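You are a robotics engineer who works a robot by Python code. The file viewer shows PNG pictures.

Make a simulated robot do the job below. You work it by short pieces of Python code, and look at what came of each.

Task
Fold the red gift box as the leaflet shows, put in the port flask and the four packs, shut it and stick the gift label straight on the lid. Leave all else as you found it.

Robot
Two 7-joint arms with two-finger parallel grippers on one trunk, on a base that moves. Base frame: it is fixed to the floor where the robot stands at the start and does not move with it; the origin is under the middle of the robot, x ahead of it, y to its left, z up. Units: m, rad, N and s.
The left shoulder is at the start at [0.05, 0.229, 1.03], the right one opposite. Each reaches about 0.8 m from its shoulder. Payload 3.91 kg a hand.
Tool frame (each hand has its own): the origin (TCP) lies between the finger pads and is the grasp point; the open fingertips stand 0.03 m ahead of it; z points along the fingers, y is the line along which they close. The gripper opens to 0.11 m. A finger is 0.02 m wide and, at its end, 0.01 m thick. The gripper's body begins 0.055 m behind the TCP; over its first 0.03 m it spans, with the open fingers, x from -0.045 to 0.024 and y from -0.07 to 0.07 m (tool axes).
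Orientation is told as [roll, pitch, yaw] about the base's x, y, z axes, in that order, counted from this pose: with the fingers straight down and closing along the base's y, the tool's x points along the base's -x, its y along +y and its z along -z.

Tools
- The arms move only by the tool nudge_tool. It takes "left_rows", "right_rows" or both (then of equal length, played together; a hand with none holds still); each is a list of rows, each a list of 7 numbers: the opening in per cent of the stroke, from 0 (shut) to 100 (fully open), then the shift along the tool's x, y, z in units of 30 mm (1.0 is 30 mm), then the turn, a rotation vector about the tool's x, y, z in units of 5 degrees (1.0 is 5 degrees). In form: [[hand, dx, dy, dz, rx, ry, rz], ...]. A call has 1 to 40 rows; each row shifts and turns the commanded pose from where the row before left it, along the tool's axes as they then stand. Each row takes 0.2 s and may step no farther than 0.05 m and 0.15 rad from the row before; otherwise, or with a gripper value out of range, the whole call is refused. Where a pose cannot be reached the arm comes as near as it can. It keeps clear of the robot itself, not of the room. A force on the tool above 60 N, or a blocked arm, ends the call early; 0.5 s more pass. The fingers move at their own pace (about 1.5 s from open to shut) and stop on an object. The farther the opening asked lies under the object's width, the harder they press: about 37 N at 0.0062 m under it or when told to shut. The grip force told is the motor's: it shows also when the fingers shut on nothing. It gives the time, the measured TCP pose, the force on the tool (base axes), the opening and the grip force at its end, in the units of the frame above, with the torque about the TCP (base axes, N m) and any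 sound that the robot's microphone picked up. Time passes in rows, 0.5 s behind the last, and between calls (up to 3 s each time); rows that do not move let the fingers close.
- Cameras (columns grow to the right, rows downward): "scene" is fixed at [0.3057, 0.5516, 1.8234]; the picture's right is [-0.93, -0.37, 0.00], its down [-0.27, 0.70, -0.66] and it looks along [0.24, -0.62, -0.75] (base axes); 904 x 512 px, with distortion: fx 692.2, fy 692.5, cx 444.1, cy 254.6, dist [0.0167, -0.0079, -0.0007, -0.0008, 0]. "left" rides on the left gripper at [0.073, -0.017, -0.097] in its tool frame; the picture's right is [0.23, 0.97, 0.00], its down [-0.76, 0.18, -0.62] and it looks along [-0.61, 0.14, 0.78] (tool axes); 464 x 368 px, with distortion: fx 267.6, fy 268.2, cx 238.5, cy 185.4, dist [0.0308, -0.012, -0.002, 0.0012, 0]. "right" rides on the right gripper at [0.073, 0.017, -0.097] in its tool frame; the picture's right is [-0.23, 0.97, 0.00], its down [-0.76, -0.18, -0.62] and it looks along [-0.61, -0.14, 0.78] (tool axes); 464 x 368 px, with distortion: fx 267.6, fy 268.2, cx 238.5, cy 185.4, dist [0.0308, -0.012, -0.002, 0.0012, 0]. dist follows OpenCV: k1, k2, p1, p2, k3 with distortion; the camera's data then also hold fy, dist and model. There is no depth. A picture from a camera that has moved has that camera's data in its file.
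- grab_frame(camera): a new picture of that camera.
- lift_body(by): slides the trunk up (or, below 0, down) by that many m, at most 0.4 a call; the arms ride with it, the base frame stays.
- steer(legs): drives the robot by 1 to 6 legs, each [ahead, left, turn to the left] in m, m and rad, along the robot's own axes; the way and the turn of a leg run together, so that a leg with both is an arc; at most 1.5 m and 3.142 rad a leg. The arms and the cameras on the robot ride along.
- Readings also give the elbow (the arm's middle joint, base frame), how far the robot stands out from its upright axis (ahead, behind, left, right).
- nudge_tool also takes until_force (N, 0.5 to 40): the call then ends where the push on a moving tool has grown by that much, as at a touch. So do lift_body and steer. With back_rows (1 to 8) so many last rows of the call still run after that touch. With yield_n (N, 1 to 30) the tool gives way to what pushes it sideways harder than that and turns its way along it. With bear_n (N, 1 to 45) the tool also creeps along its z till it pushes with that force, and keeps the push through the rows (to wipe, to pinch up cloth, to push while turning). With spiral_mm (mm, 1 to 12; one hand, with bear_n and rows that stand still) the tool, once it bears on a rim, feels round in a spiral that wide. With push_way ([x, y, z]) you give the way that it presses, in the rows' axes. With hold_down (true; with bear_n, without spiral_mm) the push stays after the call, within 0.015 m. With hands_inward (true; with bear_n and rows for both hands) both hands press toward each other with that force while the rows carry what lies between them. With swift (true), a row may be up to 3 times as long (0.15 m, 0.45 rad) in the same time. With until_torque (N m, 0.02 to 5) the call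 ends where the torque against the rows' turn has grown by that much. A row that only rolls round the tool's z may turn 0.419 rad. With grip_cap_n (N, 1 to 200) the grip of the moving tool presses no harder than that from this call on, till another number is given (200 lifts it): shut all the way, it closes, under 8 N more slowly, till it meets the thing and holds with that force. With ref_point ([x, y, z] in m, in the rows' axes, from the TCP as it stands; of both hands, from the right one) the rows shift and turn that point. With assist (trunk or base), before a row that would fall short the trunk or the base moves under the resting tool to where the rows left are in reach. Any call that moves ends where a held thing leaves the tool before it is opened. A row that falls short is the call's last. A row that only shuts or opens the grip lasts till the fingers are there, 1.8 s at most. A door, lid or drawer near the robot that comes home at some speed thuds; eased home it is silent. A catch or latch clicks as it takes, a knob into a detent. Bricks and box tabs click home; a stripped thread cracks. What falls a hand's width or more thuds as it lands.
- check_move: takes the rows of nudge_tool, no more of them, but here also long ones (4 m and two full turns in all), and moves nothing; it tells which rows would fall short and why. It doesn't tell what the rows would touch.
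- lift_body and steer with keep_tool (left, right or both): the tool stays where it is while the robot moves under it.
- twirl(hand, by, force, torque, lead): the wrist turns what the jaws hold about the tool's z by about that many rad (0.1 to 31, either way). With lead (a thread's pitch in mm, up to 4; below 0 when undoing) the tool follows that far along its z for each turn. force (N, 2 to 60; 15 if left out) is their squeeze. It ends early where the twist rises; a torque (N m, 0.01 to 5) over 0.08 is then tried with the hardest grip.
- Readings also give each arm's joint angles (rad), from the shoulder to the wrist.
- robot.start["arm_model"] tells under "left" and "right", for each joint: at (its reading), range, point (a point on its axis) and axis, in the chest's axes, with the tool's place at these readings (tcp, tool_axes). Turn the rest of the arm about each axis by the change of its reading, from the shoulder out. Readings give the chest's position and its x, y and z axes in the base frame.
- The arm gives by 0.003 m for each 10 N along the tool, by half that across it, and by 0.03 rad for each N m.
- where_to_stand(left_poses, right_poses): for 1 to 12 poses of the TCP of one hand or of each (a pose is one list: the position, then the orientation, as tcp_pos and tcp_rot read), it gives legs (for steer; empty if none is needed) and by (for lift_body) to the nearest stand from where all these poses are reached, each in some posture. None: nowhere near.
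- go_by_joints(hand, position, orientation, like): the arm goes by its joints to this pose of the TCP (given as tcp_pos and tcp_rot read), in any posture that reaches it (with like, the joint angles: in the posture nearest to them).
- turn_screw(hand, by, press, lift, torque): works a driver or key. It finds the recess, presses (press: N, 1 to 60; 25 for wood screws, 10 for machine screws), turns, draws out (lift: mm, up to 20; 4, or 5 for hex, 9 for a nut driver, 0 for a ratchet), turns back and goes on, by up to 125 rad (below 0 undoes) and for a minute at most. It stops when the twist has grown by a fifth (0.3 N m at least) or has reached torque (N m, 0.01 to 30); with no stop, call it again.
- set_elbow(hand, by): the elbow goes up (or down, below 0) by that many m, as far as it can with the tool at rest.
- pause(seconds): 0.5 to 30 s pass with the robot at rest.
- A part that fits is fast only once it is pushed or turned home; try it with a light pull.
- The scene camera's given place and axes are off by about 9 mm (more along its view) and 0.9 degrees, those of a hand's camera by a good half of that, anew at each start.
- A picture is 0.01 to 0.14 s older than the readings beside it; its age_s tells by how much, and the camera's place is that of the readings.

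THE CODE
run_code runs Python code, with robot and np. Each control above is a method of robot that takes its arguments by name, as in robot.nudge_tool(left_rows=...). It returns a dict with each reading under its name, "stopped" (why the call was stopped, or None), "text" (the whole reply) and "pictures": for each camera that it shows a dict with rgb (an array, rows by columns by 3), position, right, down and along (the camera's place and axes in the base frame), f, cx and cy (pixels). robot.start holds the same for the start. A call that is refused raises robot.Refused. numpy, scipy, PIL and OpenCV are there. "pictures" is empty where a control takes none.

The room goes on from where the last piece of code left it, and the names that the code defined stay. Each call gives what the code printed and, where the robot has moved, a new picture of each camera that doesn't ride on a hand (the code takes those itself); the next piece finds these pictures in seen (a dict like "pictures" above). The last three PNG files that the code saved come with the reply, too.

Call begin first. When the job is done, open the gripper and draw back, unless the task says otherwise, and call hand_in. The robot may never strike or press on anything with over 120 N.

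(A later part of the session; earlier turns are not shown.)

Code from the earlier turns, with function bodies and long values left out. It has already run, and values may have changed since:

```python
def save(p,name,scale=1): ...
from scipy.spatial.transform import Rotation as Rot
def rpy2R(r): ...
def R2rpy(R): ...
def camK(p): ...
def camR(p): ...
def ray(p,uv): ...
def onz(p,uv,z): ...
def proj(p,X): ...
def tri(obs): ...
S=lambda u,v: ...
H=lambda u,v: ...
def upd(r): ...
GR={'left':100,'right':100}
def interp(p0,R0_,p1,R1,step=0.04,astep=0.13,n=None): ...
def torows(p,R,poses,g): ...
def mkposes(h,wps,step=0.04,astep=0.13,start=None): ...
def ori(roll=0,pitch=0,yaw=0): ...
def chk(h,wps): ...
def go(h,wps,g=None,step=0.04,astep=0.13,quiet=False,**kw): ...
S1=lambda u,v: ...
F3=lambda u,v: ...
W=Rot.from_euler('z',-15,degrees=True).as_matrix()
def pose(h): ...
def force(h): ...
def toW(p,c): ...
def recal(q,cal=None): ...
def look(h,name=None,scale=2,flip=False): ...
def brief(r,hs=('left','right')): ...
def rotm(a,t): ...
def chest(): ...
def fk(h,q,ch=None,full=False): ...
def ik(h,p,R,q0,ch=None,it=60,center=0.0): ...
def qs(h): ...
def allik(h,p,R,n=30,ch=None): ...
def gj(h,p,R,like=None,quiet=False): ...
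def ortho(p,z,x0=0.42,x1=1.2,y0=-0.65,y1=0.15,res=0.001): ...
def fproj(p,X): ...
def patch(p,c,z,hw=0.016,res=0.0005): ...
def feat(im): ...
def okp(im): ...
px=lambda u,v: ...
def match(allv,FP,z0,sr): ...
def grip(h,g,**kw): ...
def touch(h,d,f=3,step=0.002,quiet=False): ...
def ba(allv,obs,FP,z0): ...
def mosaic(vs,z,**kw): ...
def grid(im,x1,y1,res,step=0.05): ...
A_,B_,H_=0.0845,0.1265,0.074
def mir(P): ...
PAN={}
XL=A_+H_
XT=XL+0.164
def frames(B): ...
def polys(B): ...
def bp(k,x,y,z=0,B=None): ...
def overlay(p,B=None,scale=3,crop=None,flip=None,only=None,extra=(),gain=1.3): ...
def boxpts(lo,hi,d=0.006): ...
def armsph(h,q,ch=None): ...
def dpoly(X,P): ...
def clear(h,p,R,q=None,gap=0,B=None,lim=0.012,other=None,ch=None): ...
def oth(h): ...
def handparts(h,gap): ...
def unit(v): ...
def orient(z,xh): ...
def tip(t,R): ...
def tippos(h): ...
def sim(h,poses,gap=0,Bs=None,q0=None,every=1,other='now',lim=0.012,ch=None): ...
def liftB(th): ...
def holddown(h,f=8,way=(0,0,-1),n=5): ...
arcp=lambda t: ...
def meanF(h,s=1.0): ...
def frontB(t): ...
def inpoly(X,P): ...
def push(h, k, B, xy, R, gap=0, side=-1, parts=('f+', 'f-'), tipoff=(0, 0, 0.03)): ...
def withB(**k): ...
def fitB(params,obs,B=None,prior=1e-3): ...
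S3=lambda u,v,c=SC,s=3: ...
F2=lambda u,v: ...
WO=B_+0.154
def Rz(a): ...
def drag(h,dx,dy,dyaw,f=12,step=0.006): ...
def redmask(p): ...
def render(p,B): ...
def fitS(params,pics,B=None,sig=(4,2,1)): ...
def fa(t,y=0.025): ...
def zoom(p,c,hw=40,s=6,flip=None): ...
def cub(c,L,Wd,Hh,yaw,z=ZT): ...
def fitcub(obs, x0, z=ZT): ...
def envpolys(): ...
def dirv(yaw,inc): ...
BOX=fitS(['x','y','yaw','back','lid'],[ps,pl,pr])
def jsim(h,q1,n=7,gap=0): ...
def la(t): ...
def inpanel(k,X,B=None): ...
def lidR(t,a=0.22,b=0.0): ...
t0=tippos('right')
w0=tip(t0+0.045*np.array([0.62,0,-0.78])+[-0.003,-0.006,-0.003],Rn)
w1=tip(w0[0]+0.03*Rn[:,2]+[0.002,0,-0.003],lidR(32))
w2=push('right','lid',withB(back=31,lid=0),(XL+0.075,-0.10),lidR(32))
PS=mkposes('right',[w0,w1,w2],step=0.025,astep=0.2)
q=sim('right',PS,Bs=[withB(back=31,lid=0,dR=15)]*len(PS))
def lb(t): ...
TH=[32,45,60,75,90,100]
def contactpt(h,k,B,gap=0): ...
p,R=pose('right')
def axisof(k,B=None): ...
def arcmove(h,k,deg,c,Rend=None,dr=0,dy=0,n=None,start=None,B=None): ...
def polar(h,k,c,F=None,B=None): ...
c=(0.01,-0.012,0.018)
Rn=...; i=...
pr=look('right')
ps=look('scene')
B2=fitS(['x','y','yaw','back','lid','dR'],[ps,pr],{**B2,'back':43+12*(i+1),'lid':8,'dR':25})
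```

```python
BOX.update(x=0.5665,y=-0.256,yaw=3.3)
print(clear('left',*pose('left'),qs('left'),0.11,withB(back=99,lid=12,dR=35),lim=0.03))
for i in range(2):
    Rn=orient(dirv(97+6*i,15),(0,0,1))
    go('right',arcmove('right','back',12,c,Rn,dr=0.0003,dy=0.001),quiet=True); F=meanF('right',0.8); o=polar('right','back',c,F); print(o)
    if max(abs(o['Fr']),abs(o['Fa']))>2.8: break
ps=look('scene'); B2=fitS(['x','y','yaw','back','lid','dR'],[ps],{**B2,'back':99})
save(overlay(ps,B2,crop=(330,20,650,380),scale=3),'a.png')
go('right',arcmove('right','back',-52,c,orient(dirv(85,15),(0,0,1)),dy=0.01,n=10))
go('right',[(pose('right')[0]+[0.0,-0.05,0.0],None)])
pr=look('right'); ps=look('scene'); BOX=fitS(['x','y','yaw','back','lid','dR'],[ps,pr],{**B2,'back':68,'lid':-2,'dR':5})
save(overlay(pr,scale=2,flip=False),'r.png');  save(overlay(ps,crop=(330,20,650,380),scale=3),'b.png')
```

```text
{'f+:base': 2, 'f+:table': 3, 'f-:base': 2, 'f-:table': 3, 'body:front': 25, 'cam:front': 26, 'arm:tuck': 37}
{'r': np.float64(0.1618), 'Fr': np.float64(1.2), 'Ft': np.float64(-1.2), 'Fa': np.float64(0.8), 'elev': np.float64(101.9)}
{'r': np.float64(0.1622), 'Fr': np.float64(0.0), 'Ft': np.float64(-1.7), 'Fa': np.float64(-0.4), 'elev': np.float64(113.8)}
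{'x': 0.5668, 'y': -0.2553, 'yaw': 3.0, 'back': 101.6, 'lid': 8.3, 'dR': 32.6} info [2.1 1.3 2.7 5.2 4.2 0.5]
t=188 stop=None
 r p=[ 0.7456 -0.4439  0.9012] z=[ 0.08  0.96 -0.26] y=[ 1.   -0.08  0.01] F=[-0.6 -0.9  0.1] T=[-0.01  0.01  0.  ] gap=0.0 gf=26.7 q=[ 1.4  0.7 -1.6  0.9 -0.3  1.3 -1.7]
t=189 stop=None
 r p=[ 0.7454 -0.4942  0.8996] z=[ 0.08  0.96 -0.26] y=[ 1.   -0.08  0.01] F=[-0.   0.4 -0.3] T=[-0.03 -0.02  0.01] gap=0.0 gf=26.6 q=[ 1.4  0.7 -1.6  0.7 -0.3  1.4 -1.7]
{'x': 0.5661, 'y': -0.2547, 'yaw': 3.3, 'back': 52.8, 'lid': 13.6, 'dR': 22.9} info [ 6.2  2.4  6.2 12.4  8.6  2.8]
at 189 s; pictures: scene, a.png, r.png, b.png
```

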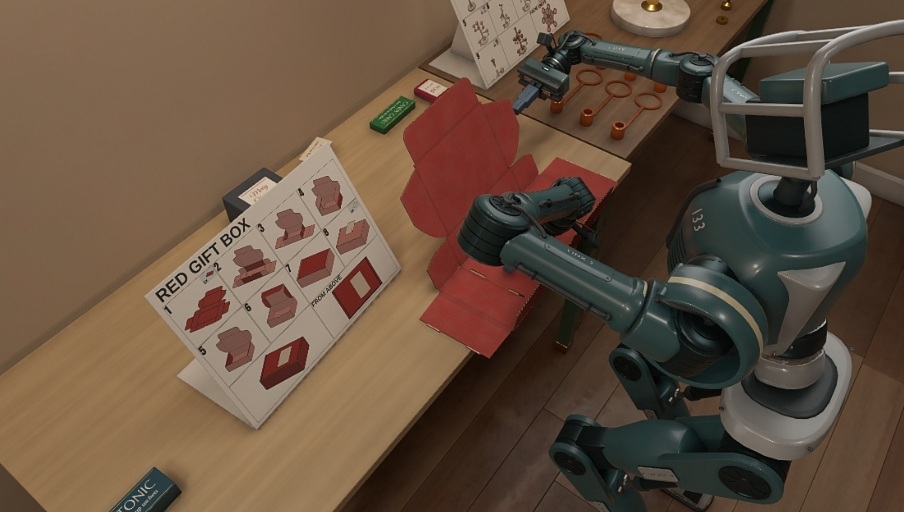

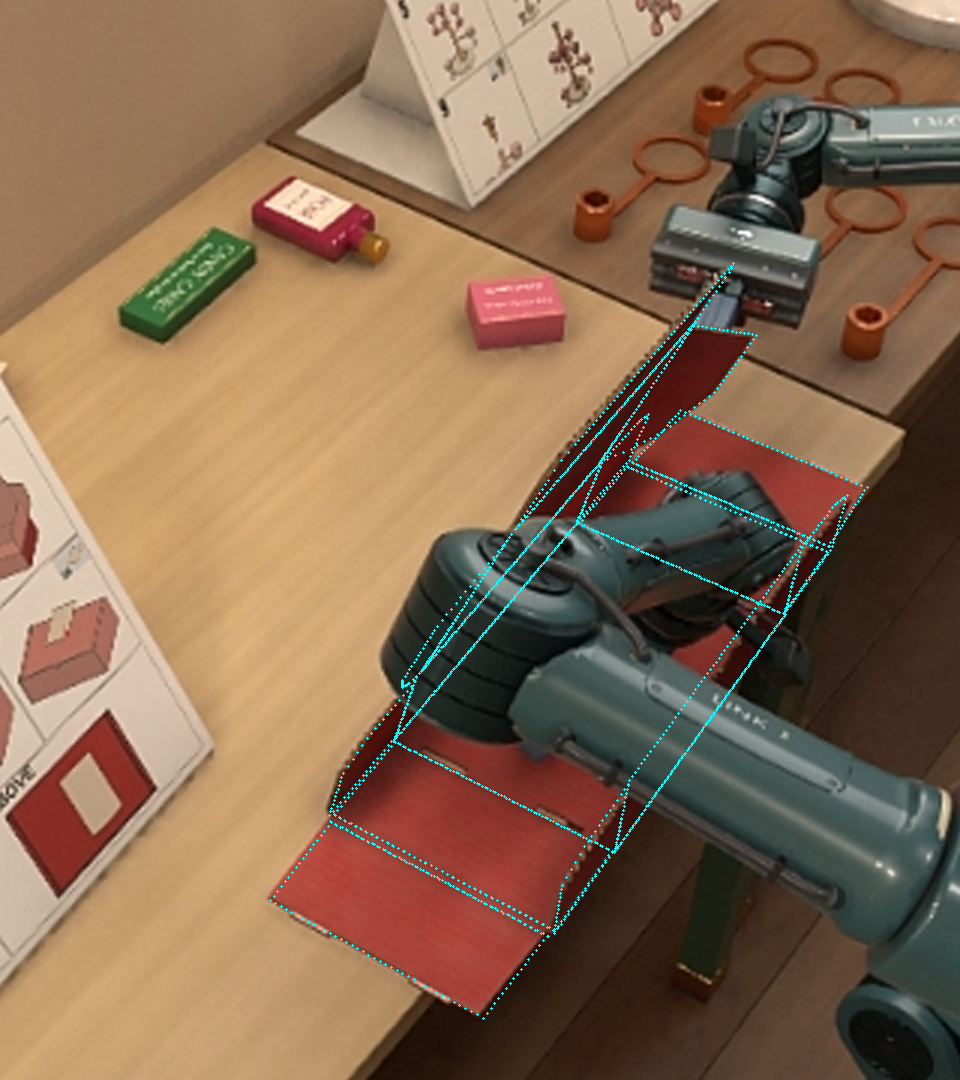

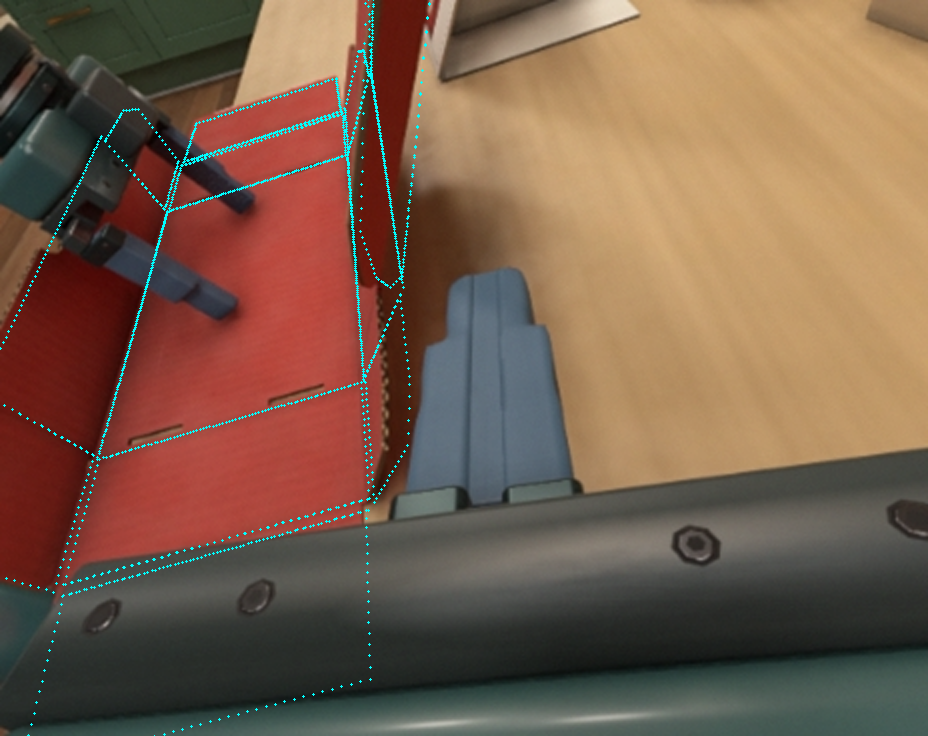

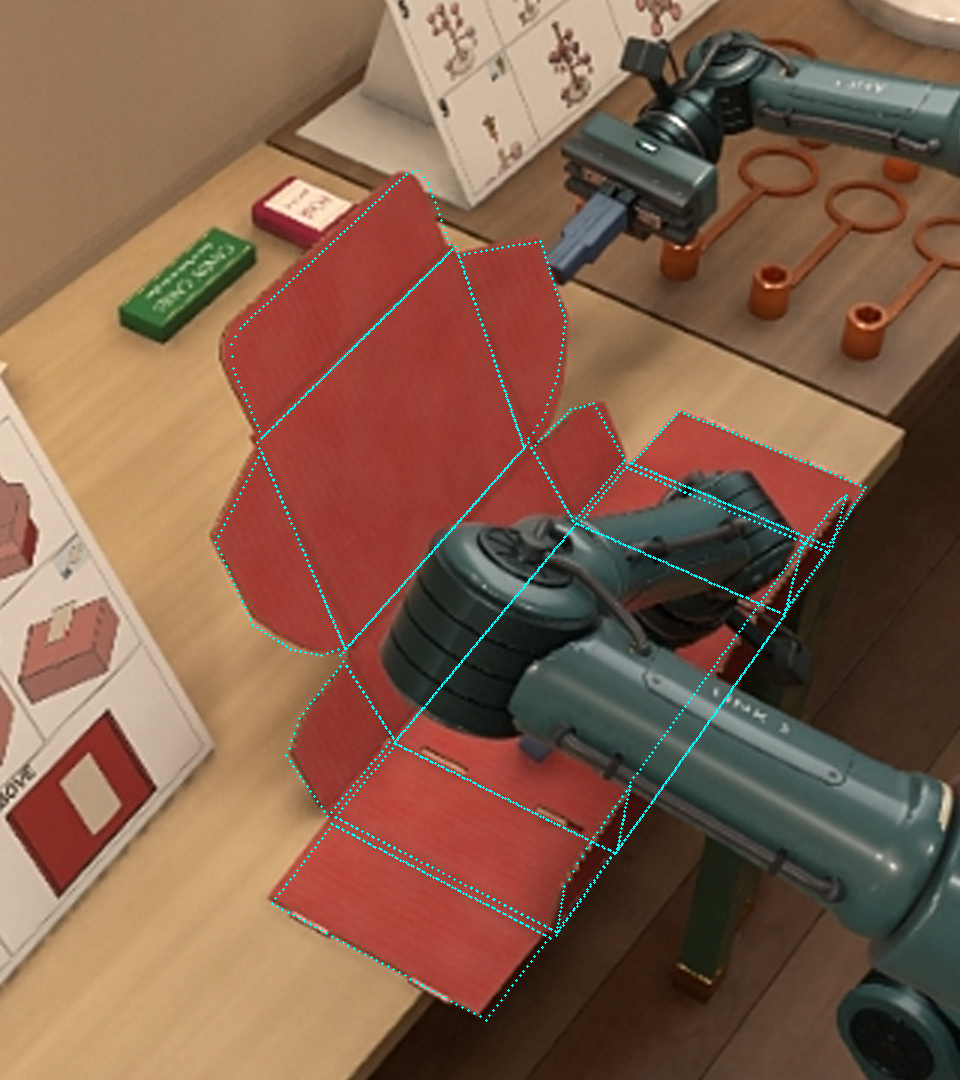

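```python
U2=lambda u,v:((u-.5)/2,(v-.5)/2)
C2=(330,20,650,380)
BOX=fitB(['x','y','yaw','back','lid','dR','tuck'],[(pr,'base',(0.0625,-0.1225),U2(324,387)),(pr,'base',(0.028,-0.1225),U2(269,402)),(pr,'base',(-0.027,-0.1225),U2(181,428)),(pr,'base',(-0.0615,-0.1225),U2(130,444)),(pr,'eBR',(A_+0.069,-0.125),U2(381,290)),(pr,'eBR',(A_+0.066,-0.18),U2(386,450)),(pr,'inL',(0.0785,WO),U2(337,76)),
 (ps,'inL',(0.0785,WO),S3(271,899,C2)),(ps,'inL',(-0.0785,WO),S3(481,1015,C2)),(ps,'inR',(0.0785,-WO),S3(682,412,C2)),(ps,'lid',(XT,0.1185),S3(253,438,C2)),(ps,'lid',(XT,-0.1185),S3(455,250,C2)),(ps,'dR',(XL+0.134,-0.182),S3(541,241,C2)),(ps,'dL',(XL+0.134,0.182),S3(211,537,C2)),(ps,'lid',(XL,0.1185),S3(346,648,C2)),(ps,'eBR',(A_+0.055,-0.205),S3(602,403,C2))],withB(back=62,lid=0,dR=10))
Bo=withB(back=126,lid=3)
for pit,x in((-30,0.56),(-34,0.568),(-38,0.575)):
    R=Rz(BOX['yaw'])@ori(0,pit,0); hl=tip((x+0.003,-0.298,0.767),R); q,e=ik('left',*hl,qs('left'),center=0.05)
    print(pit,e,np.round(q,1),clear('left',*hl,q,0.11,Bo,lim=0.015))
def wb(t,a=-0.12,b=-0.1,roll=0):
    B=withB(back=t,lid=0); Rb=frames(B)['back'][0]
    f=np.clip((t-60)/66,0,1); d=unit(Rz(BOX['yaw'])@np.array([-0.22-0.1*f,0.92,-0.28-0.3*f]))
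    return push('right','back',B,(A_+0.056,-0.113),orient(d,Rot.from_rotvec(d*np.radians(roll)).apply([0,0,1])))
TH=[55,62,75,90,105,126]
for roll in(0,-30): sim('right',[wb(t,roll=roll) for t in TH],Bs=[withB(back=t,lid=0) for t in TH])
```

```text
{'x': 0.5647, 'y': -0.2542, 'yaw': 2.5, 'back': 58.4, 'lid': 3.8, 'dR': 22.7, 'tuck': 0.0} res [ -0.3   0.5  -0.    0.7   1.   -0.2  -0.1  -0.7  -0.1   2.8   0.8 -31.6   0.4   0.6  -0.6   0.6   0.    1.6   0.9   0.3  -0.2   0.2  -0.2  -1.7
   0.2  -1.1   0.3   0.3   2.4  -0.1   0.7   0.1]
-30 1.2216966347480461e-05 [ 1.8  0.  -2.   1.9  1.1 -1.3  2. ] {'f+:base': 1, 'f+:table': 2, 'f-:base': 1, 'f-:table': 2, 'body:front': 14, 'body:lid': 0, 'arm:lid': -6, 'arm:tuck': -39}
-34 1.4503572921292485e-05 [ 1.8 -0.  -2.   1.9  1.  -1.3  2.1] {'f+:base': 0, 'f+:table': 1, 'f-:base': 0, 'f-:table': 1, 'body:front': 12, 'body:lid': 4, 'arm:lid': 0, 'arm:tuck': -36}
-38 1.7331647741870263e-05 [ 1.8 -0.  -2.   1.9  1.  -1.3  2.1] {'f+:base': 0, 'f+:table': 1, 'f-:base': 0, 'f-:table': 1, 'body:front': 6, 'body:lid': 9, 'arm:front': 21, 'arm:lid': 7, 'arm:tuck': -41}
0 [ 0.706 -0.389  0.807]  j6 0.38 {'f+:back': 9, 'f+:lid': 11, 'f+:eBR': 9, 'f-:back': 1, 'f-:lid': 11, 'f-:eBR': 1, 'body:eBR': 2}
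1 [ 0.701 -0.389  0.812]  j6 0.42 {'f+:back': 10, 'f+:lid': 12, 'f+:eBR': 11, 'f-:back': 1, 'f-:lid': 11, 'f-:eBR': 1, 'body:eBR': 4}
2 [ 0.69  -0.389  0.822]  j6 0.49 {'f+:back': 10, 'f-:back': 1, 'f-:lid': 9, 'f-:eBR': 2, 'f-:dR': 10, 'body:eBR': 6}
3 [ 0.675 -0.389  0.829]  j6 0.55 {'f+:back': 11, 'f-:back': 1, 'f-:lid': 7, 'f-:eBR': 4, 'f-:dR': 8}
4 [ 0.66  -0.389  0.831]  j6 0.60 {'f+:back': 10, 'f-:back': 1, 'f-:lid': 7, 'f-:eBR': 3, 'f-:dR': 8}
5 [ 0.641 -0.388  0.829]  j6 0.64 {'f+:back': 9, 'f+:eBR': 11, 'f-:back': 1, 'f-:lid': 10, 'f-:eBR': 3}
0 [ 0.706 -0.389  0.807]  j6 0.38 {'f+:back': 5, 'f+:lid': 9, 'f+:eBR': 5, 'f+:dR': 10, 'f-:back': 1, 'f-:eBR': 0, 'body:eBR': 4}
1 [ 0.701 -0.389  0.812]  j6 0.41 {'f+:back': 6, 'f+:lid': 11, 'f+:eBR': 7, 'f+:dR': 12, 'f-:back': 1, 'f-:lid': 12, 'f-:eBR': 0, 'body:eBR': 4}
2 [ 0.691 -0.389  0.822]  j6 0.47 {'f+:back': 7, 'f+:lid': 12, 'f+:eBR': 10, 'f-:back': 1, 'f-:lid': 12, 'f-:eBR': 1, 'body:eBR': 5}
3 [ 0.677 -0.389  0.829]  j6 0.52 {'f+:back': 9, 'f-:back': 1, 'f-:lid': 12, 'f-:eBR': 3, 'body:eBR': 9}
4 [ 0.662 -0.389  0.832]  j6 0.57 {'f+:back': 9, 'f-:back': 1, 'f-:lid': 10, 'f-:eBR': 5, 'f-:dR': 12}
5 [ 0.639 -0.388  0.828]  j6 0.62 {'f+:back': 9, 'f-:back': 1, 'f-:lid': 7, 'f-:eBR': 4, 'f-:dR': 9}
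at 189 s; pictures: none, as the robot has not moved
```

```python
R=Rz(BOX['yaw'])@ori(0,-33,0); hl=tip((0.569,-0.296,0.771),R)
p,R_=pose('left')
go('left',[(p+[0,0,0.008],None)],step=0.008)
go('left',[(hl[0]+[0,0,0.006],R),hl],step=0.015)
r=upd(robot.set_elbow(hand='left',by=0.08)); brief(r,['left']); print(W.T@np.array(r['left_elbow']))
holddown('left',25)
print(clear('left',*pose('left'),qs('left'),0.11,Bo,lim=0.015))
w=wb(48); ap=[(w[0]+[0.012,-0.075,0.04],w[1]),(w[0]+[0.005,-0.02,0.008],w[1]),wb(52)]
sim('right',mkposes('right',ap,step=0.03))
```

```text
t=190 stop=None
 l p=[ 0.5524 -0.2293  0.7945] z=[ 0.38 -0.   -0.92] y=[ 0.  1. -0.] F=[-0.1  0.2  5.1] T=[0.16 0.02 0.17] gap=0.1097 gf=0.0 q=[ 1.8  0.2 -2.1  2.   1.2 -1.1  1.8]
t=191 stop=None
 l p=[ 0.5508 -0.2949  0.7949] z=[ 0.54  0.02 -0.84] y=[-0.04  1.   -0.  ] F=[-0.3 -0.9  0.3] T=[-0.03 -0.01  0.  ] gap=0.1097 gf=0.1 q=[ 1.8 -0.  -2.   1.9  1.1 -1.3  2.1]
t=192 stop=None
 l p=[ 0.5515 -0.2956  0.7939] z=[ 0.54  0.02 -0.84] y=[-0.04  1.   -0.  ] F=[-1.1 -0.1  1.8] T=[ 0.   -0.01  0.02] gap=0.1096 gf=0.0 q=[ 2.1 -0.2 -2.3  1.9  1.3 -0.9  2.2]
[ 0.4507 -0.1026  1.1804]
t=193 stop=None
 l p=[ 0.5504 -0.2959  0.7935] z=[ 0.55  0.02 -0.83] y=[-0.04  1.    0.  ] F=[-3.7  2.9 26.4] T=[ 0.17 -0.1  -0.05] gap=0.1097 gf=0.0 q=[ 2.1 -0.2 -2.3  1.9  1.3 -0.9  2.3]
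{'f+:base': 2, 'f+:table': 3, 'f-:base': 2, 'f-:table': 3, 'body:front': 12, 'body:lid': 5, 'arm:lid': 2, 'arm:tuck': -26}
0 [ 0.739 -0.483  0.879]  j6 0.41 {}
1 [ 0.731 -0.474  0.86 ]  j4 0.16 {}
2 [ 0.723 -0.464  0.841] ERR 0.012 j6 0.18 {}
3 [ 0.721 -0.446  0.83 ] ERR 0.011 j6 0.20 {'f-:eBR': 12}
4 [ 0.718 -0.427  0.819] ERR 0.005 j4 0.03 {'f-:eBR': 9}
5 [ 0.716 -0.409  0.809] ERR 0.002 j4 0.10 {'f-:eBR': 8}
6 [ 0.708 -0.389  0.804]  j6 0.32 {'f-:back': 7, 'f-:eBR': 4, 'body:eBR': 3, 'arm:pink': 21}
at 193 s; pictures: scene
```

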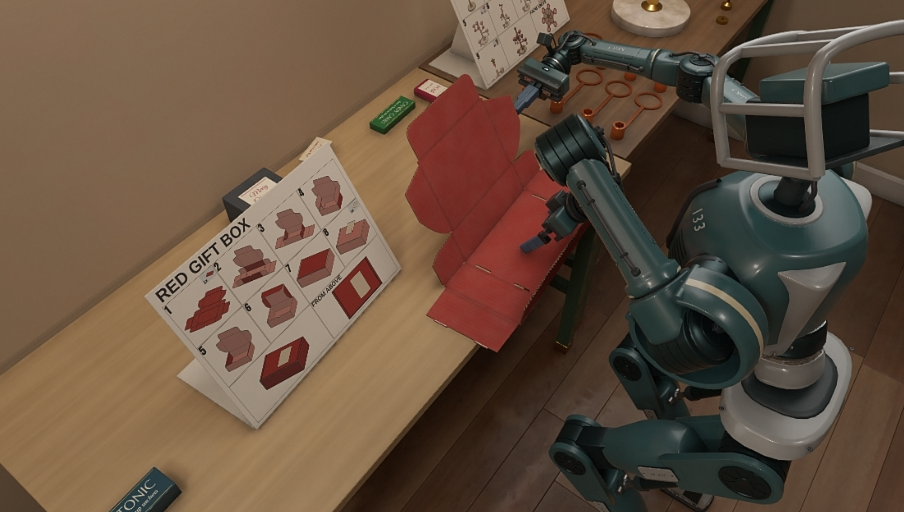

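```python
def cmdpose(h):
    p,R=pose(h); F=force(h)
    if np.linalg.norm(F)>4: f=R.T@F; p=p-R@(f*[0.00015,0.00015,0.0003])
    return p,R
def go(h,wps,g=None,step=0.04,astep=0.13,quiet=False,settle=2,**kw):
    if g is not None: GR[h]=g
    p,R=cmdpose(h); rows=torows(p,R,mkposes(h,wps,step,astep,start=(p,R)),GR[h])
    if not kw: rows+=[[GR[h],0,0,0,0,0,0]]*settle
    for i in range(0,len(rows),40):
        r=upd(robot.nudge_tool(**{h+'_rows':rows[i:i+40]},**kw))
        if r['stopped'] or 'out of reach' in r['text']: break
    if not quiet or r['stopped'] or 'out of reach' in r['text']: brief(r,(h,))
    return r
pr=look('right'); ps=look('scene'); BOX=fitS(['x','y','yaw','back'],[ps,pr])
save(overlay(pr,scale=2,flip=False),'r.png');  save(overlay(ps,crop=C2,scale=3),'b.png')
w=wb(50); R0_=orient(dirv(92,17),(0,0,1)); t_=w[0]+0.03*w[1][:,2]
ap=[tip(t_+[0.012,-0.075,0.04],R0_),tip(t_+[0.005,-0.02,0.008],R0_),wb(54)]
sim('right',mkposes('right',ap,step=0.03)); chk('right',ap+[wb(t) for t in (60,75,90,105,126)])
```

```text
{'x': 0.5698, 'y': -0.2716, 'yaw': 4.9, 'back': 59.1} info [ 5.6  2.5  5.1 11.8]
0 [ 0.739 -0.488  0.88 ]  j6 0.55 {}
1 [ 0.732 -0.482  0.861]  j6 0.53 {}
2 [ 0.724 -0.477  0.843]  j6 0.51 {}
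3 [ 0.722 -0.458  0.832]  j6 0.56 {'f-:eBR': 8}
4 [ 0.719 -0.44   0.822]  j6 0.62 {'f-:eBR': 2}
5 [ 0.717 -0.422  0.811]  j6 0.67 {'f-:back': 10, 'f-:eBR': 0}
6 [ 0.717 -0.415  0.809]  j6 0.52 {'f-:back': 8, 'f-:eBR': 0, 'body:eBR': 8}
7 [ 0.717 -0.408  0.808]  j6 0.33 {'f-:back': 7, 'f-:eBR': 2, 'body:eBR': 5}
8 [ 0.718 -0.401  0.806] ERR 0.010 j6 0.26 {'f-:back': 6, 'f-:eBR': 3, 'body:eBR': 4}
12 right hand would fall short: row 7 (row 7: the arm is stretched; short by 0.004 m and 0.052 rad; another posture of the arm reaches the last pose; with assist the robot looks for a place from which the rows are in reach)
at 193 s; pictures: scene, r.png, b.png
```

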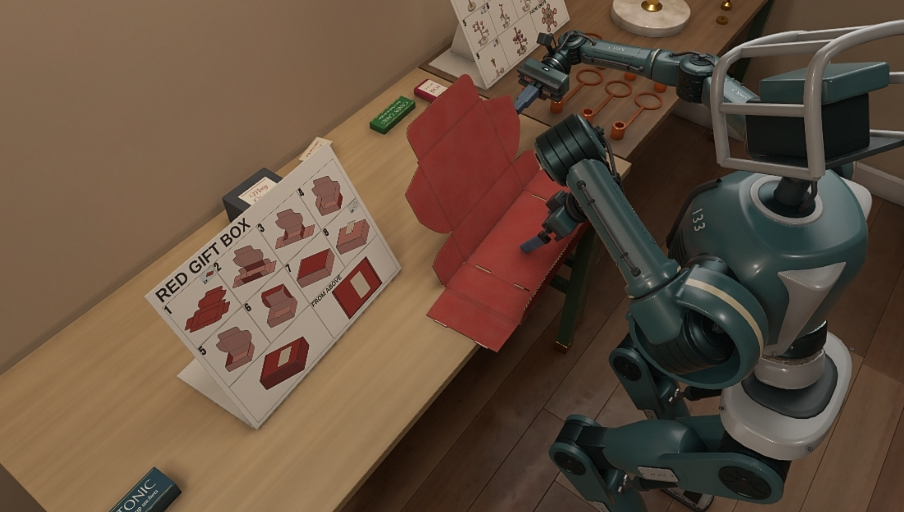

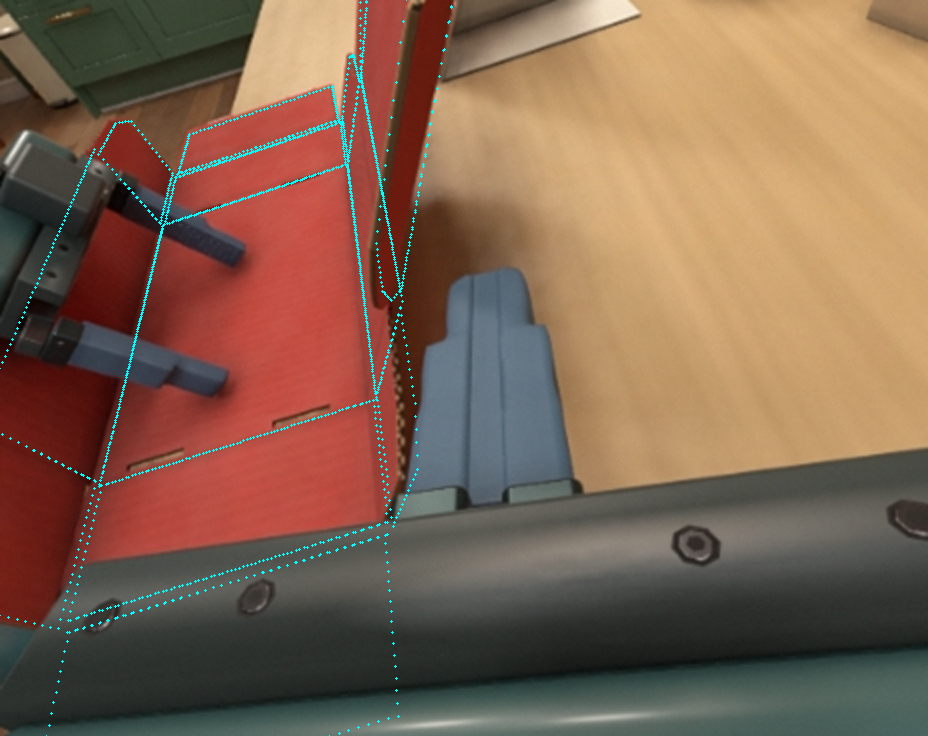

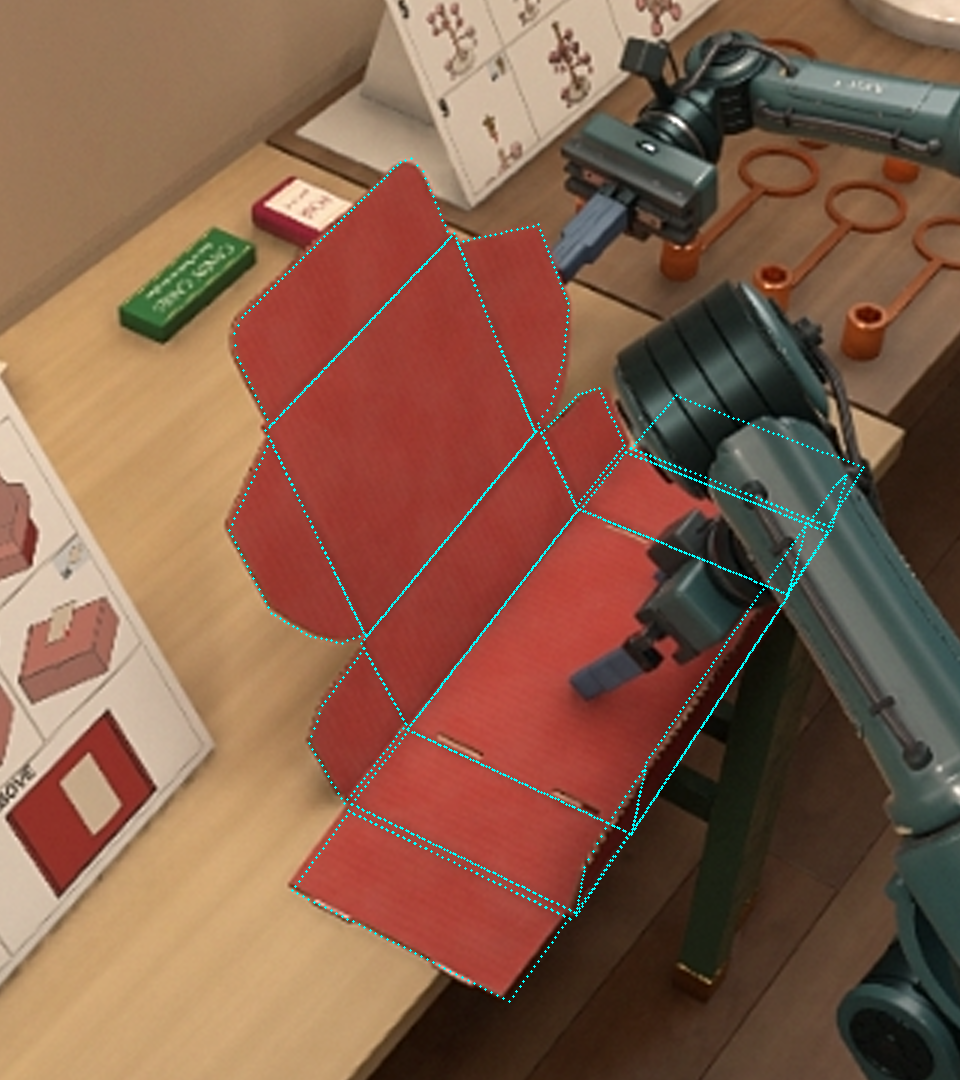

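```python
drag('left',-0.008,0.012,-6,f=18,step=0.003)
holddown('left',25)
pr=look('right'); ps=look('scene'); BOX=fitS(['x','y','yaw','back'],[ps,pr])
save(overlay(ps,crop=C2,scale=3),'b.png')
w=wb(47); R0_=orient(dirv(92,17),(0,0,1)); t_=w[0]+0.03*w[1][:,2]
ap=[tip(t_+[0.012,-0.075,0.04],R0_),tip(t_+[0.005,-0.02,0.008],R0_),wb(52)]
sim('right',mkposes('right',ap,step=0.03)); chk('right',ap+[wb(t) for t in (60,75,90,105,126)])
print(clear('left',*pose('left'),qs('left'),0.11,withB(back=126,lid=3),lim=0.015))
```

```text
t=195 stop=None
 l p=[ 0.5456 -0.287   0.7943] z=[ 0.55 -0.03 -0.83] y=[ 0.05  1.   -0.  ] F=[ 0.7 -5.7 17.8] T=[ 0.27 -0.17  0.32] gap=0.1093 gf=0.1 q=[ 2.1 -0.2 -2.3  2.   1.2 -0.9  2.3]
t=196 stop=None
 l p=[ 0.5453 -0.2869  0.794 ] z=[ 0.56 -0.03 -0.83] y=[ 0.05  1.   -0.  ] F=[ 0.5 -8.1 23.1] T=[ 0.26 -0.26  0.31] gap=0.1093 gf=0.1 q=[ 2.1 -0.2 -2.3  2.   1.2 -0.9  2.3]
{'x': 0.5703, 'y': -0.2665, 'yaw': 4.0, 'back': 58.9} info [ 5.6  2.5  5.3 11.8]
0 [ 0.739 -0.487  0.88 ]  j6 0.56 {}
1 [ 0.732 -0.48   0.86 ]  j6 0.53 {}
2 [ 0.725 -0.474  0.84 ]  j6 0.51 {}
3 [ 0.723 -0.455  0.83 ]  j6 0.57 {'f-:eBR': 11}
4 [ 0.72  -0.437  0.819]  j6 0.62 {'f-:eBR': 4}
5 [ 0.718 -0.419  0.808]  j6 0.67 {'f-:eBR': 2}
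6 [ 0.718 -0.412  0.807]  j6 0.53 {'f-:back': 11, 'f-:eBR': 3, 'body:eBR': 9}
7 [ 0.718 -0.405  0.806]  j6 0.36 {'f-:back': 9, 'f-:eBR': 4, 'body:eBR': 4}
8 [ 0.717 -0.398  0.804] ERR 0.008 j4 0.03 {'f-:back': 8, 'f-:eBR': 5, 'body:eBR': 3}
12 right hand would fall short: row 7 (row 7: the arm is stretched; short by 0.003 m and 0.035 rad; another posture of the arm reaches the last pose; with assist the robot looks for a place from which the rows are in reach)
{'f+:base': 2, 'f+:table': 3, 'f-:base': 3, 'f-:front': 12, 'f-:table': 4, 'body:front': 0, 'body:lid': 10, 'arm:lid': 11, 'arm:tuck': -18}
at 196 s; pictures: scene, b.png
```

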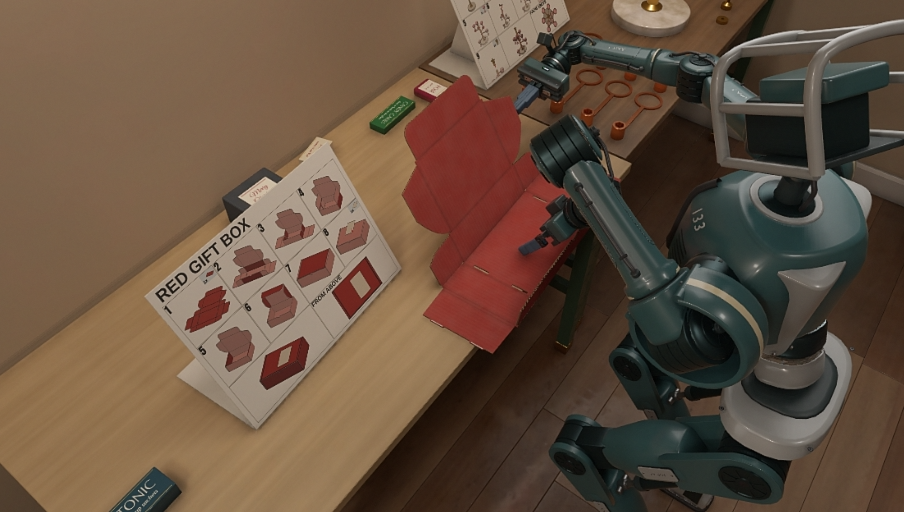

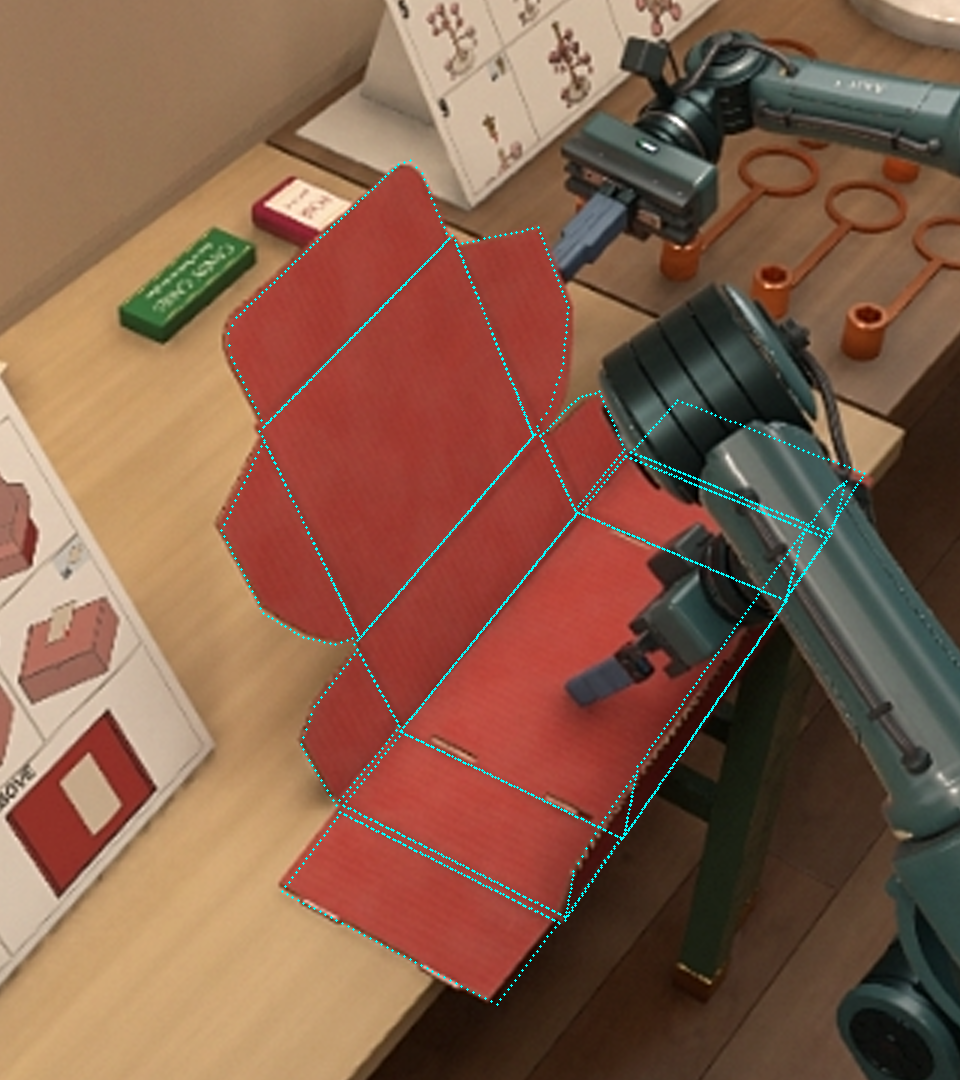

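```python
R=Rz(BOX['yaw'])@ori(0,-32,0); hl=tip((0.575,-0.305,0.770),R)
go('left',[(pose('left')[0]+[0.002,0,0.012],None)],step=0.01)
go('left',[(hl[0]+[0,0,0.006],R),hl],step=0.015)
holddown('left',25)
pr=look('right'); ps=look('scene'); BOX=fitS(['x','y','yaw','back'],[ps,pr])
def wb(t):
    B=withB(back=t,lid=0); f=np.clip((t-60)/66,0,1); g=np.clip((t-55)/20,0,1)
    d=unit(Rz(BOX['yaw'])@np.array([-0.12-0.1*g-0.1*f,0.92,-0.27-0.3*f]))
    return push('right','back',B,(A_+0.056,-0.113),orient(d,Rot.from_rotvec(d*np.radians(-15)).apply([0,0,1])))
w=wb(47); R0_=orient(dirv(92,17),(0,0,1)); t_=w[0]+0.03*w[1][:,2]
ap=[tip(t_+[0.012,-0.075,0.04],R0_),tip(t_+[0.005,-0.02,0.008],R0_),wb(52)]
q=sim('right',mkposes('right',ap,step=0.03),every=2); TH=[60,68,75,90,105,126]
sim('right',[wb(t) for t in TH],Bs=[withB(back=t,lid=0) for t in TH],q0=q)
chk('right',ap+[wb(t) for t in TH])
print(clear('left',*pose('left'),qs('left'),0.11,withB(back=126,lid=3),lim=0.015))
```

```text
t=197 stop=None
 l p=[ 0.5446 -0.2839  0.8007] z=[ 0.54 -0.04 -0.84] y=[ 0.07  1.   -0.  ] F=[-0.4 -0.3 -0.3] T=[ 0.04 -0.03  0.02] gap=0.1101 gf=0.1 q=[ 2.1 -0.1 -2.3  2.   1.2 -0.9  2.2]
t=198 stop=None
 l p=[ 0.5586 -0.3049  0.7958] z=[ 0.53  0.04 -0.85] y=[-0.07  1.   -0.  ] F=[ 0.1 -0.9  0.4] T=[0.01 0.   0.  ] gap=0.1101 gf=0.0 q=[ 2.  -0.1 -2.2  1.8  1.3 -1.1  2.1]
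t=199 stop=None
 l p=[ 0.558  -0.3044  0.7931] z=[ 0.54  0.04 -0.84] y=[-0.07  1.   -0.  ] F=[-3.3  2.1 24.6] T=[ 0.2  -0.09 -0.02] gap=0.1101 gf=0.0 q=[ 2.  -0.1 -2.2  1.8  1.2 -1.1  2.2]
{'x': 0.572, 'y': -0.2659, 'yaw': 4.3, 'back': 59.5} info [ 5.4  2.4  5.1 11.7]
0 [ 0.74  -0.487  0.88 ]  j6 0.55 {}
2 [ 0.727 -0.472  0.84 ]  j6 0.50 {}
4 [ 0.723 -0.435  0.819]  j6 0.61 {'f-:eBR': 5}
6 [ 0.719 -0.41   0.807]  j6 0.57 {'f-:back': 11, 'f-:eBR': 2, 'body:eBR': 8}
8 [ 0.717 -0.397  0.804]  j6 0.38 {'f-:back': 8, 'f-:eBR': 3, 'body:eBR': 0, 'arm:pink': 22}
0 [ 0.713 -0.397  0.81 ]  j6 0.37 {'f+:back': 8, 'f+:lid': 12, 'f+:eBR': 8, 'f-:back': 1, 'f-:lid': 12, 'f-:eBR': 1, 'body:eBR': 2}
1 [ 0.708 -0.397  0.817]  j6 0.33 {'f+:back': 9, 'f+:lid': 12, 'f+:eBR': 10, 'f-:back': 1, 'f-:lid': 11, 'f-:eBR': 0, 'body:eBR': 4}
2 [ 0.703 -0.397  0.821]  j6 0.31 {'f+:back': 9, 'f+:eBR': 11, 'f-:back': 1, 'f-:lid': 11, 'f-:eBR': 1, 'body:eBR': 4}
3 [ 0.688 -0.397  0.829]  j6 0.40 {'f+:back': 10, 'f-:back': 1, 'f-:lid': 9, 'f-:eBR': 4, 'f-:dR': 11, 'body:eBR': 8}
4 [ 0.671 -0.397  0.831]  j6 0.46 {'f+:back': 10, 'f-:back': 1, 'f-:lid': 7, 'f-:eBR': 5, 'f-:dR': 9}
5 [ 0.651 -0.398  0.828]  j6 0.52 {'f+:back': 9, 'f-:back': 1, 'f-:lid': 7, 'f-:eBR': 3, 'f-:dR': 9}
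13 every row is in reach
{'f+:base': 1, 'f+:table': 2, 'f-:base': 2, 'f-:table': 3, 'body:front': 11, 'body:lid': 5, 'arm:lid': 1, 'arm:tuck': -34}
at 199 s; pictures: scene
```

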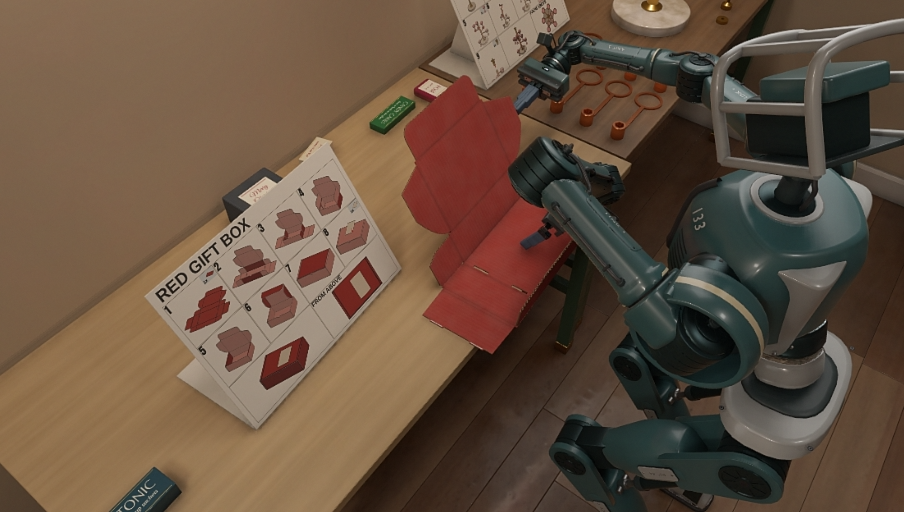

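```python
go('right',ap,step=0.02)
go('right',[wb(t) for t in range(58,101,6)],step=0.005); print(meanF('right'),force('left'))
pr=look('right'); ps=look('scene'); B2=fitS(['x','y','yaw','back','lid'],[ps,pr],withB(back=100))
save(overlay(pr,B2,scale=2,flip=False),'r.png');  save(overlay(ps,B2,crop=C2,scale=3),'b.png')
```

```text
t=202 stop=None
 r p=[ 0.715  -0.3992  0.8068] z=[-0.2   0.94 -0.28] y=[0.93 0.27 0.24] F=[ 1.9 -7.1  3.3] T=[-0.2   0.07  0.27] gap=0.0 gf=27.1 q=[ 1.2  0.4 -1.5  0.5 -0.4  1.6 -2.2]
t=205 stop=None
 r p=[ 0.6795 -0.3962  0.8284] z=[-0.32  0.85 -0.42] y=[0.86 0.45 0.24] F=[ 2.2  0.5 -0.5] T=[ 0.   0.  -0.1] gap=0.0 gf=26.5 q=[ 1.4  0.6 -1.7  0.9 -0.4  1.5 -2.1]
[1.35 1.91 0.1 ] [-2.1685  3.4565 23.8   ]
{'x': 0.5676, 'y': -0.271, 'yaw': 3.0, 'back': 79.5, 'lid': 12.1} info [4.  2.2 3.  8.5 6.1]
at 206 s; pictures: scene, r.png, b.png
```

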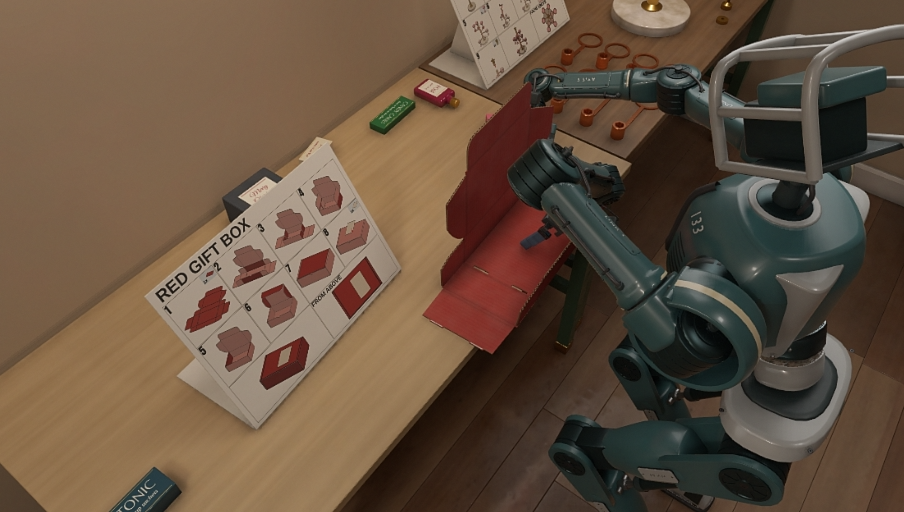

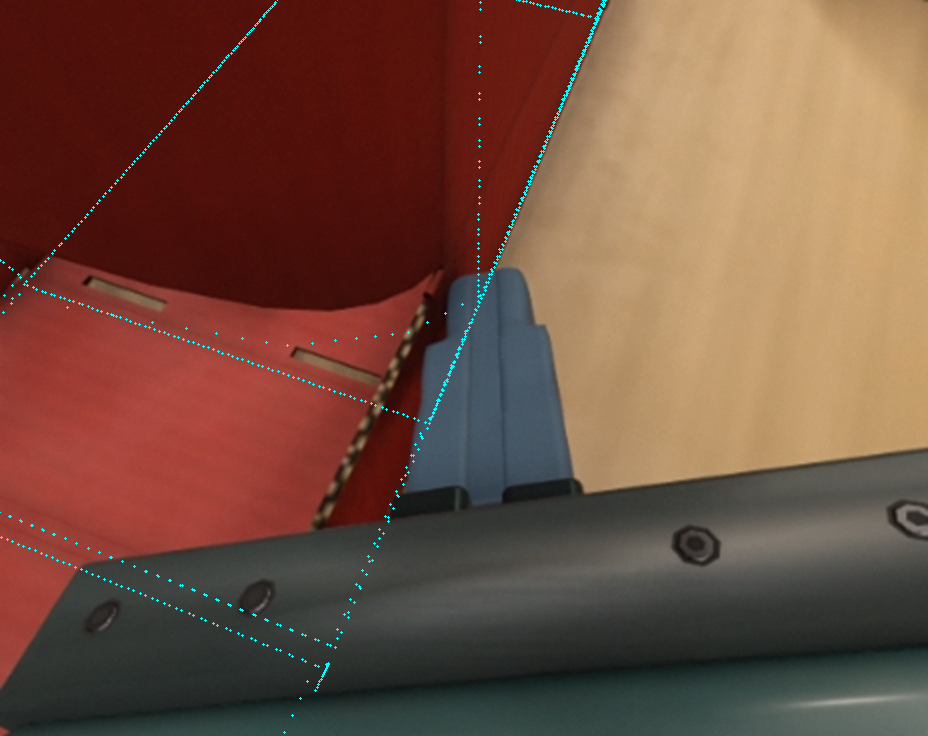

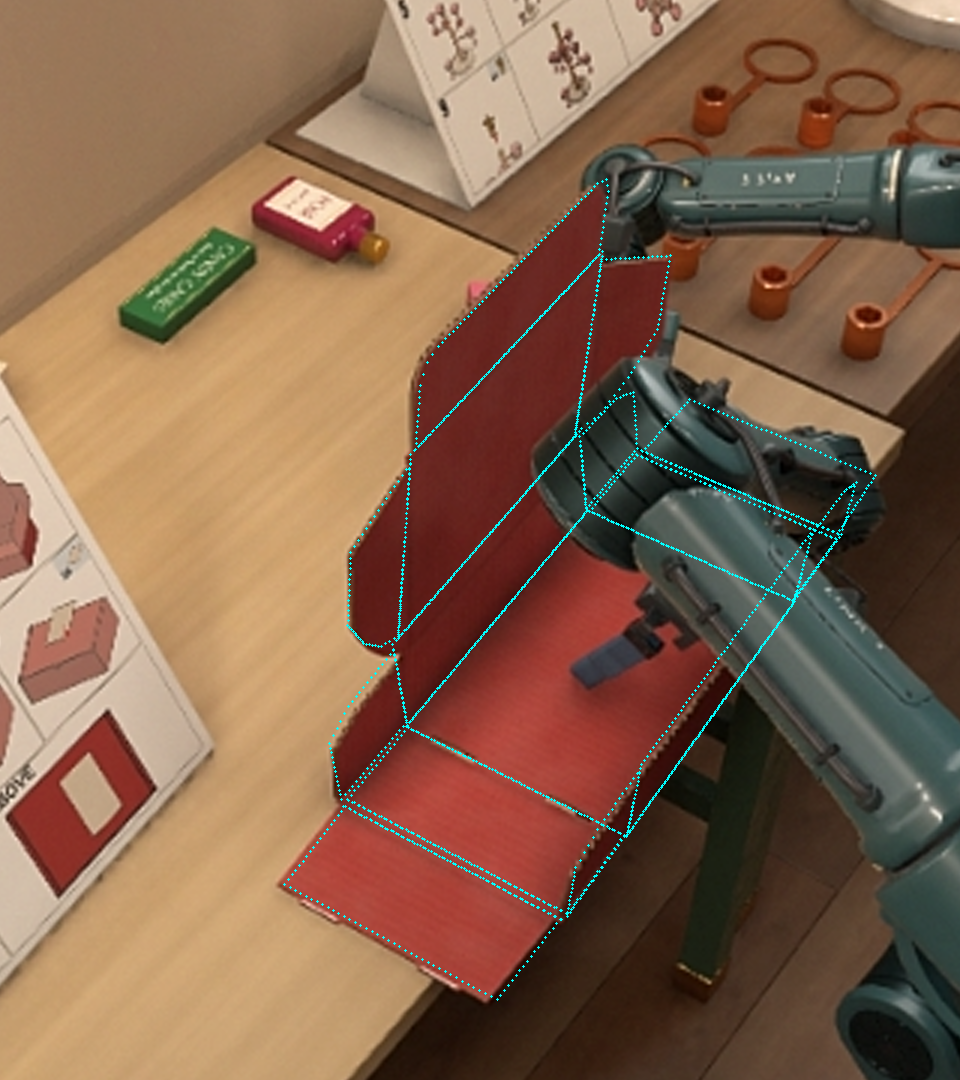

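```python
B2=fitB(['x','y','yaw','back','lid','dR'],[(pr,'base',(0.028,-0.1225),U2(293,352)),(pr,'base',(-0.027,-0.1225),U2(165,305)),(pr,'base',(-0.0615,-0.1225),U2(86,281)),(pr,'eBR',(A_+0.069,-0.125),U2(425,298)),(pr,'lid',(XL,-0.1185),U2(441,270)),
 (ps,'inL',(0.0785,WO),S3(277,884,C2)),(ps,'inL',(-0.0785,WO),S3(488,1002,C2)),(ps,'lid',(XT,0.1185),S3(409,452,C2)),(ps,'dR',(XL+0.134,-0.182),S3(670,256,C2)),(ps,'lid',(XT,-0.1185),S3(603,258,C2))],withB(back=88,lid=2))
print(inpanel('back',tippos('right'),B2)-[A_,0,0],contactpt('right','back',B2))
save(overlay(pr,B2,scale=2,flip=False),'r.png')
```

```text
{'x': 0.5667, 'y': -0.2655, 'yaw': 2.4, 'back': 87.3, 'lid': 1.4, 'dR': 18.4} res [-0.2 -0.1 -0.3  0.9  0.7 -0.6  1.3  1.7 -1.7 -0.5 -0.1  0.9 -0.2  0.9 -0.5  1.8  0.1 -0.1  0.4 -1.2]
[ 0.0554 -0.1094 -0.0115] (array([ 0.01, -0.01,  0.03]), array([ 0.1457, -0.1105,  0.0013]))
at 206 s; pictures: r.png
```

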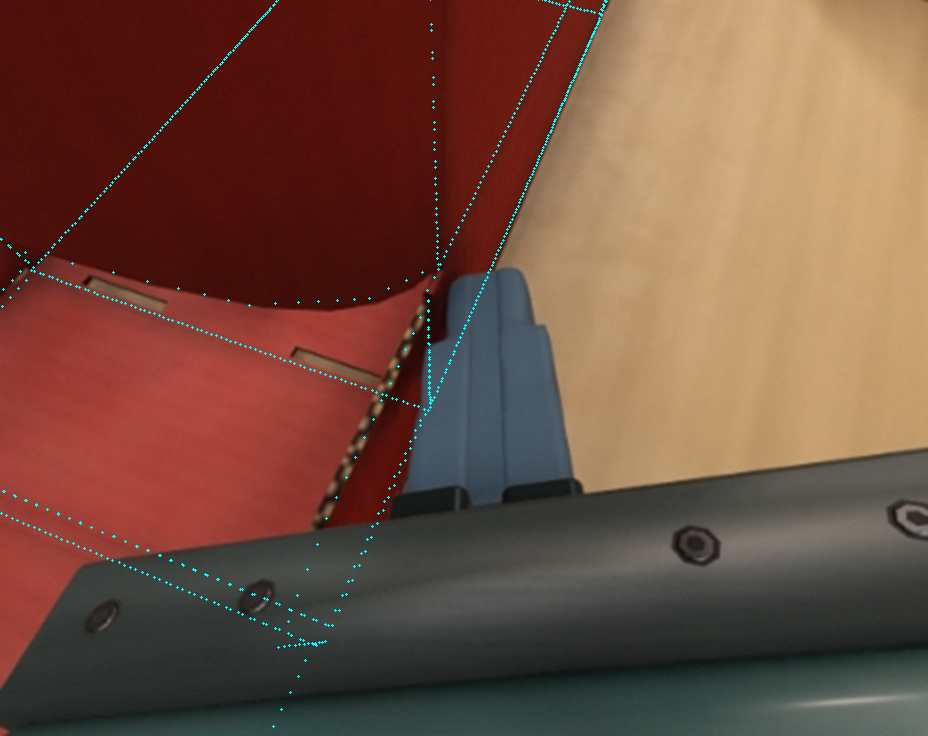

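```python
BOX=B2; c=(0.007,-0.008,0.029)
def Rb(f):
    d=unit(Rz(BOX['yaw'])@np.array([-0.28-0.05*f,0.92,-0.45-0.15*f])); return orient(d,Rot.from_rotvec(d*np.radians(-15)).apply([0,0,1]))
for i in range(3):
    go('right',arcmove('right','back',13,c,Rb((i+1)/3),n=4),quiet=True); F=meanF('right',0.8); o=polar('right','back',c,F); print(o,force('left'))
    if np.linalg.norm(F)>12: break
pr=look('right'); ps=look('scene'); B2=withB(back=87+13*(i+1))
save(overlay(pr,B2,scale=2,flip=False),'r.png');  save(overlay(ps,B2,crop=C2,scale=3),'b.png')
```

```text
{'r': np.float64(0.0585), 'Fr': np.float64(-0.5), 'Ft': np.float64(-3.5), 'Fa': np.float64(0.0), 'elev': np.float64(98.5)} [-3.2828  3.365  24.6   ]
{'r': np.float64(0.0587), 'Fr': np.float64(-0.3), 'Ft': np.float64(-3.4), 'Fa': np.float64(-0.2), 'elev': np.float64(109.9)} [-3.5208  3.0942 23.2   ]
{'r': np.float64(0.0602), 'Fr': np.float64(-2.3), 'Ft': np.float64(-8.7), 'Fa': np.float64(-3.4), 'elev': np.float64(120.0)} [-3.4381  3.9446 24.5   ]
at 213 s; pictures: scene, r.png, b.png
```

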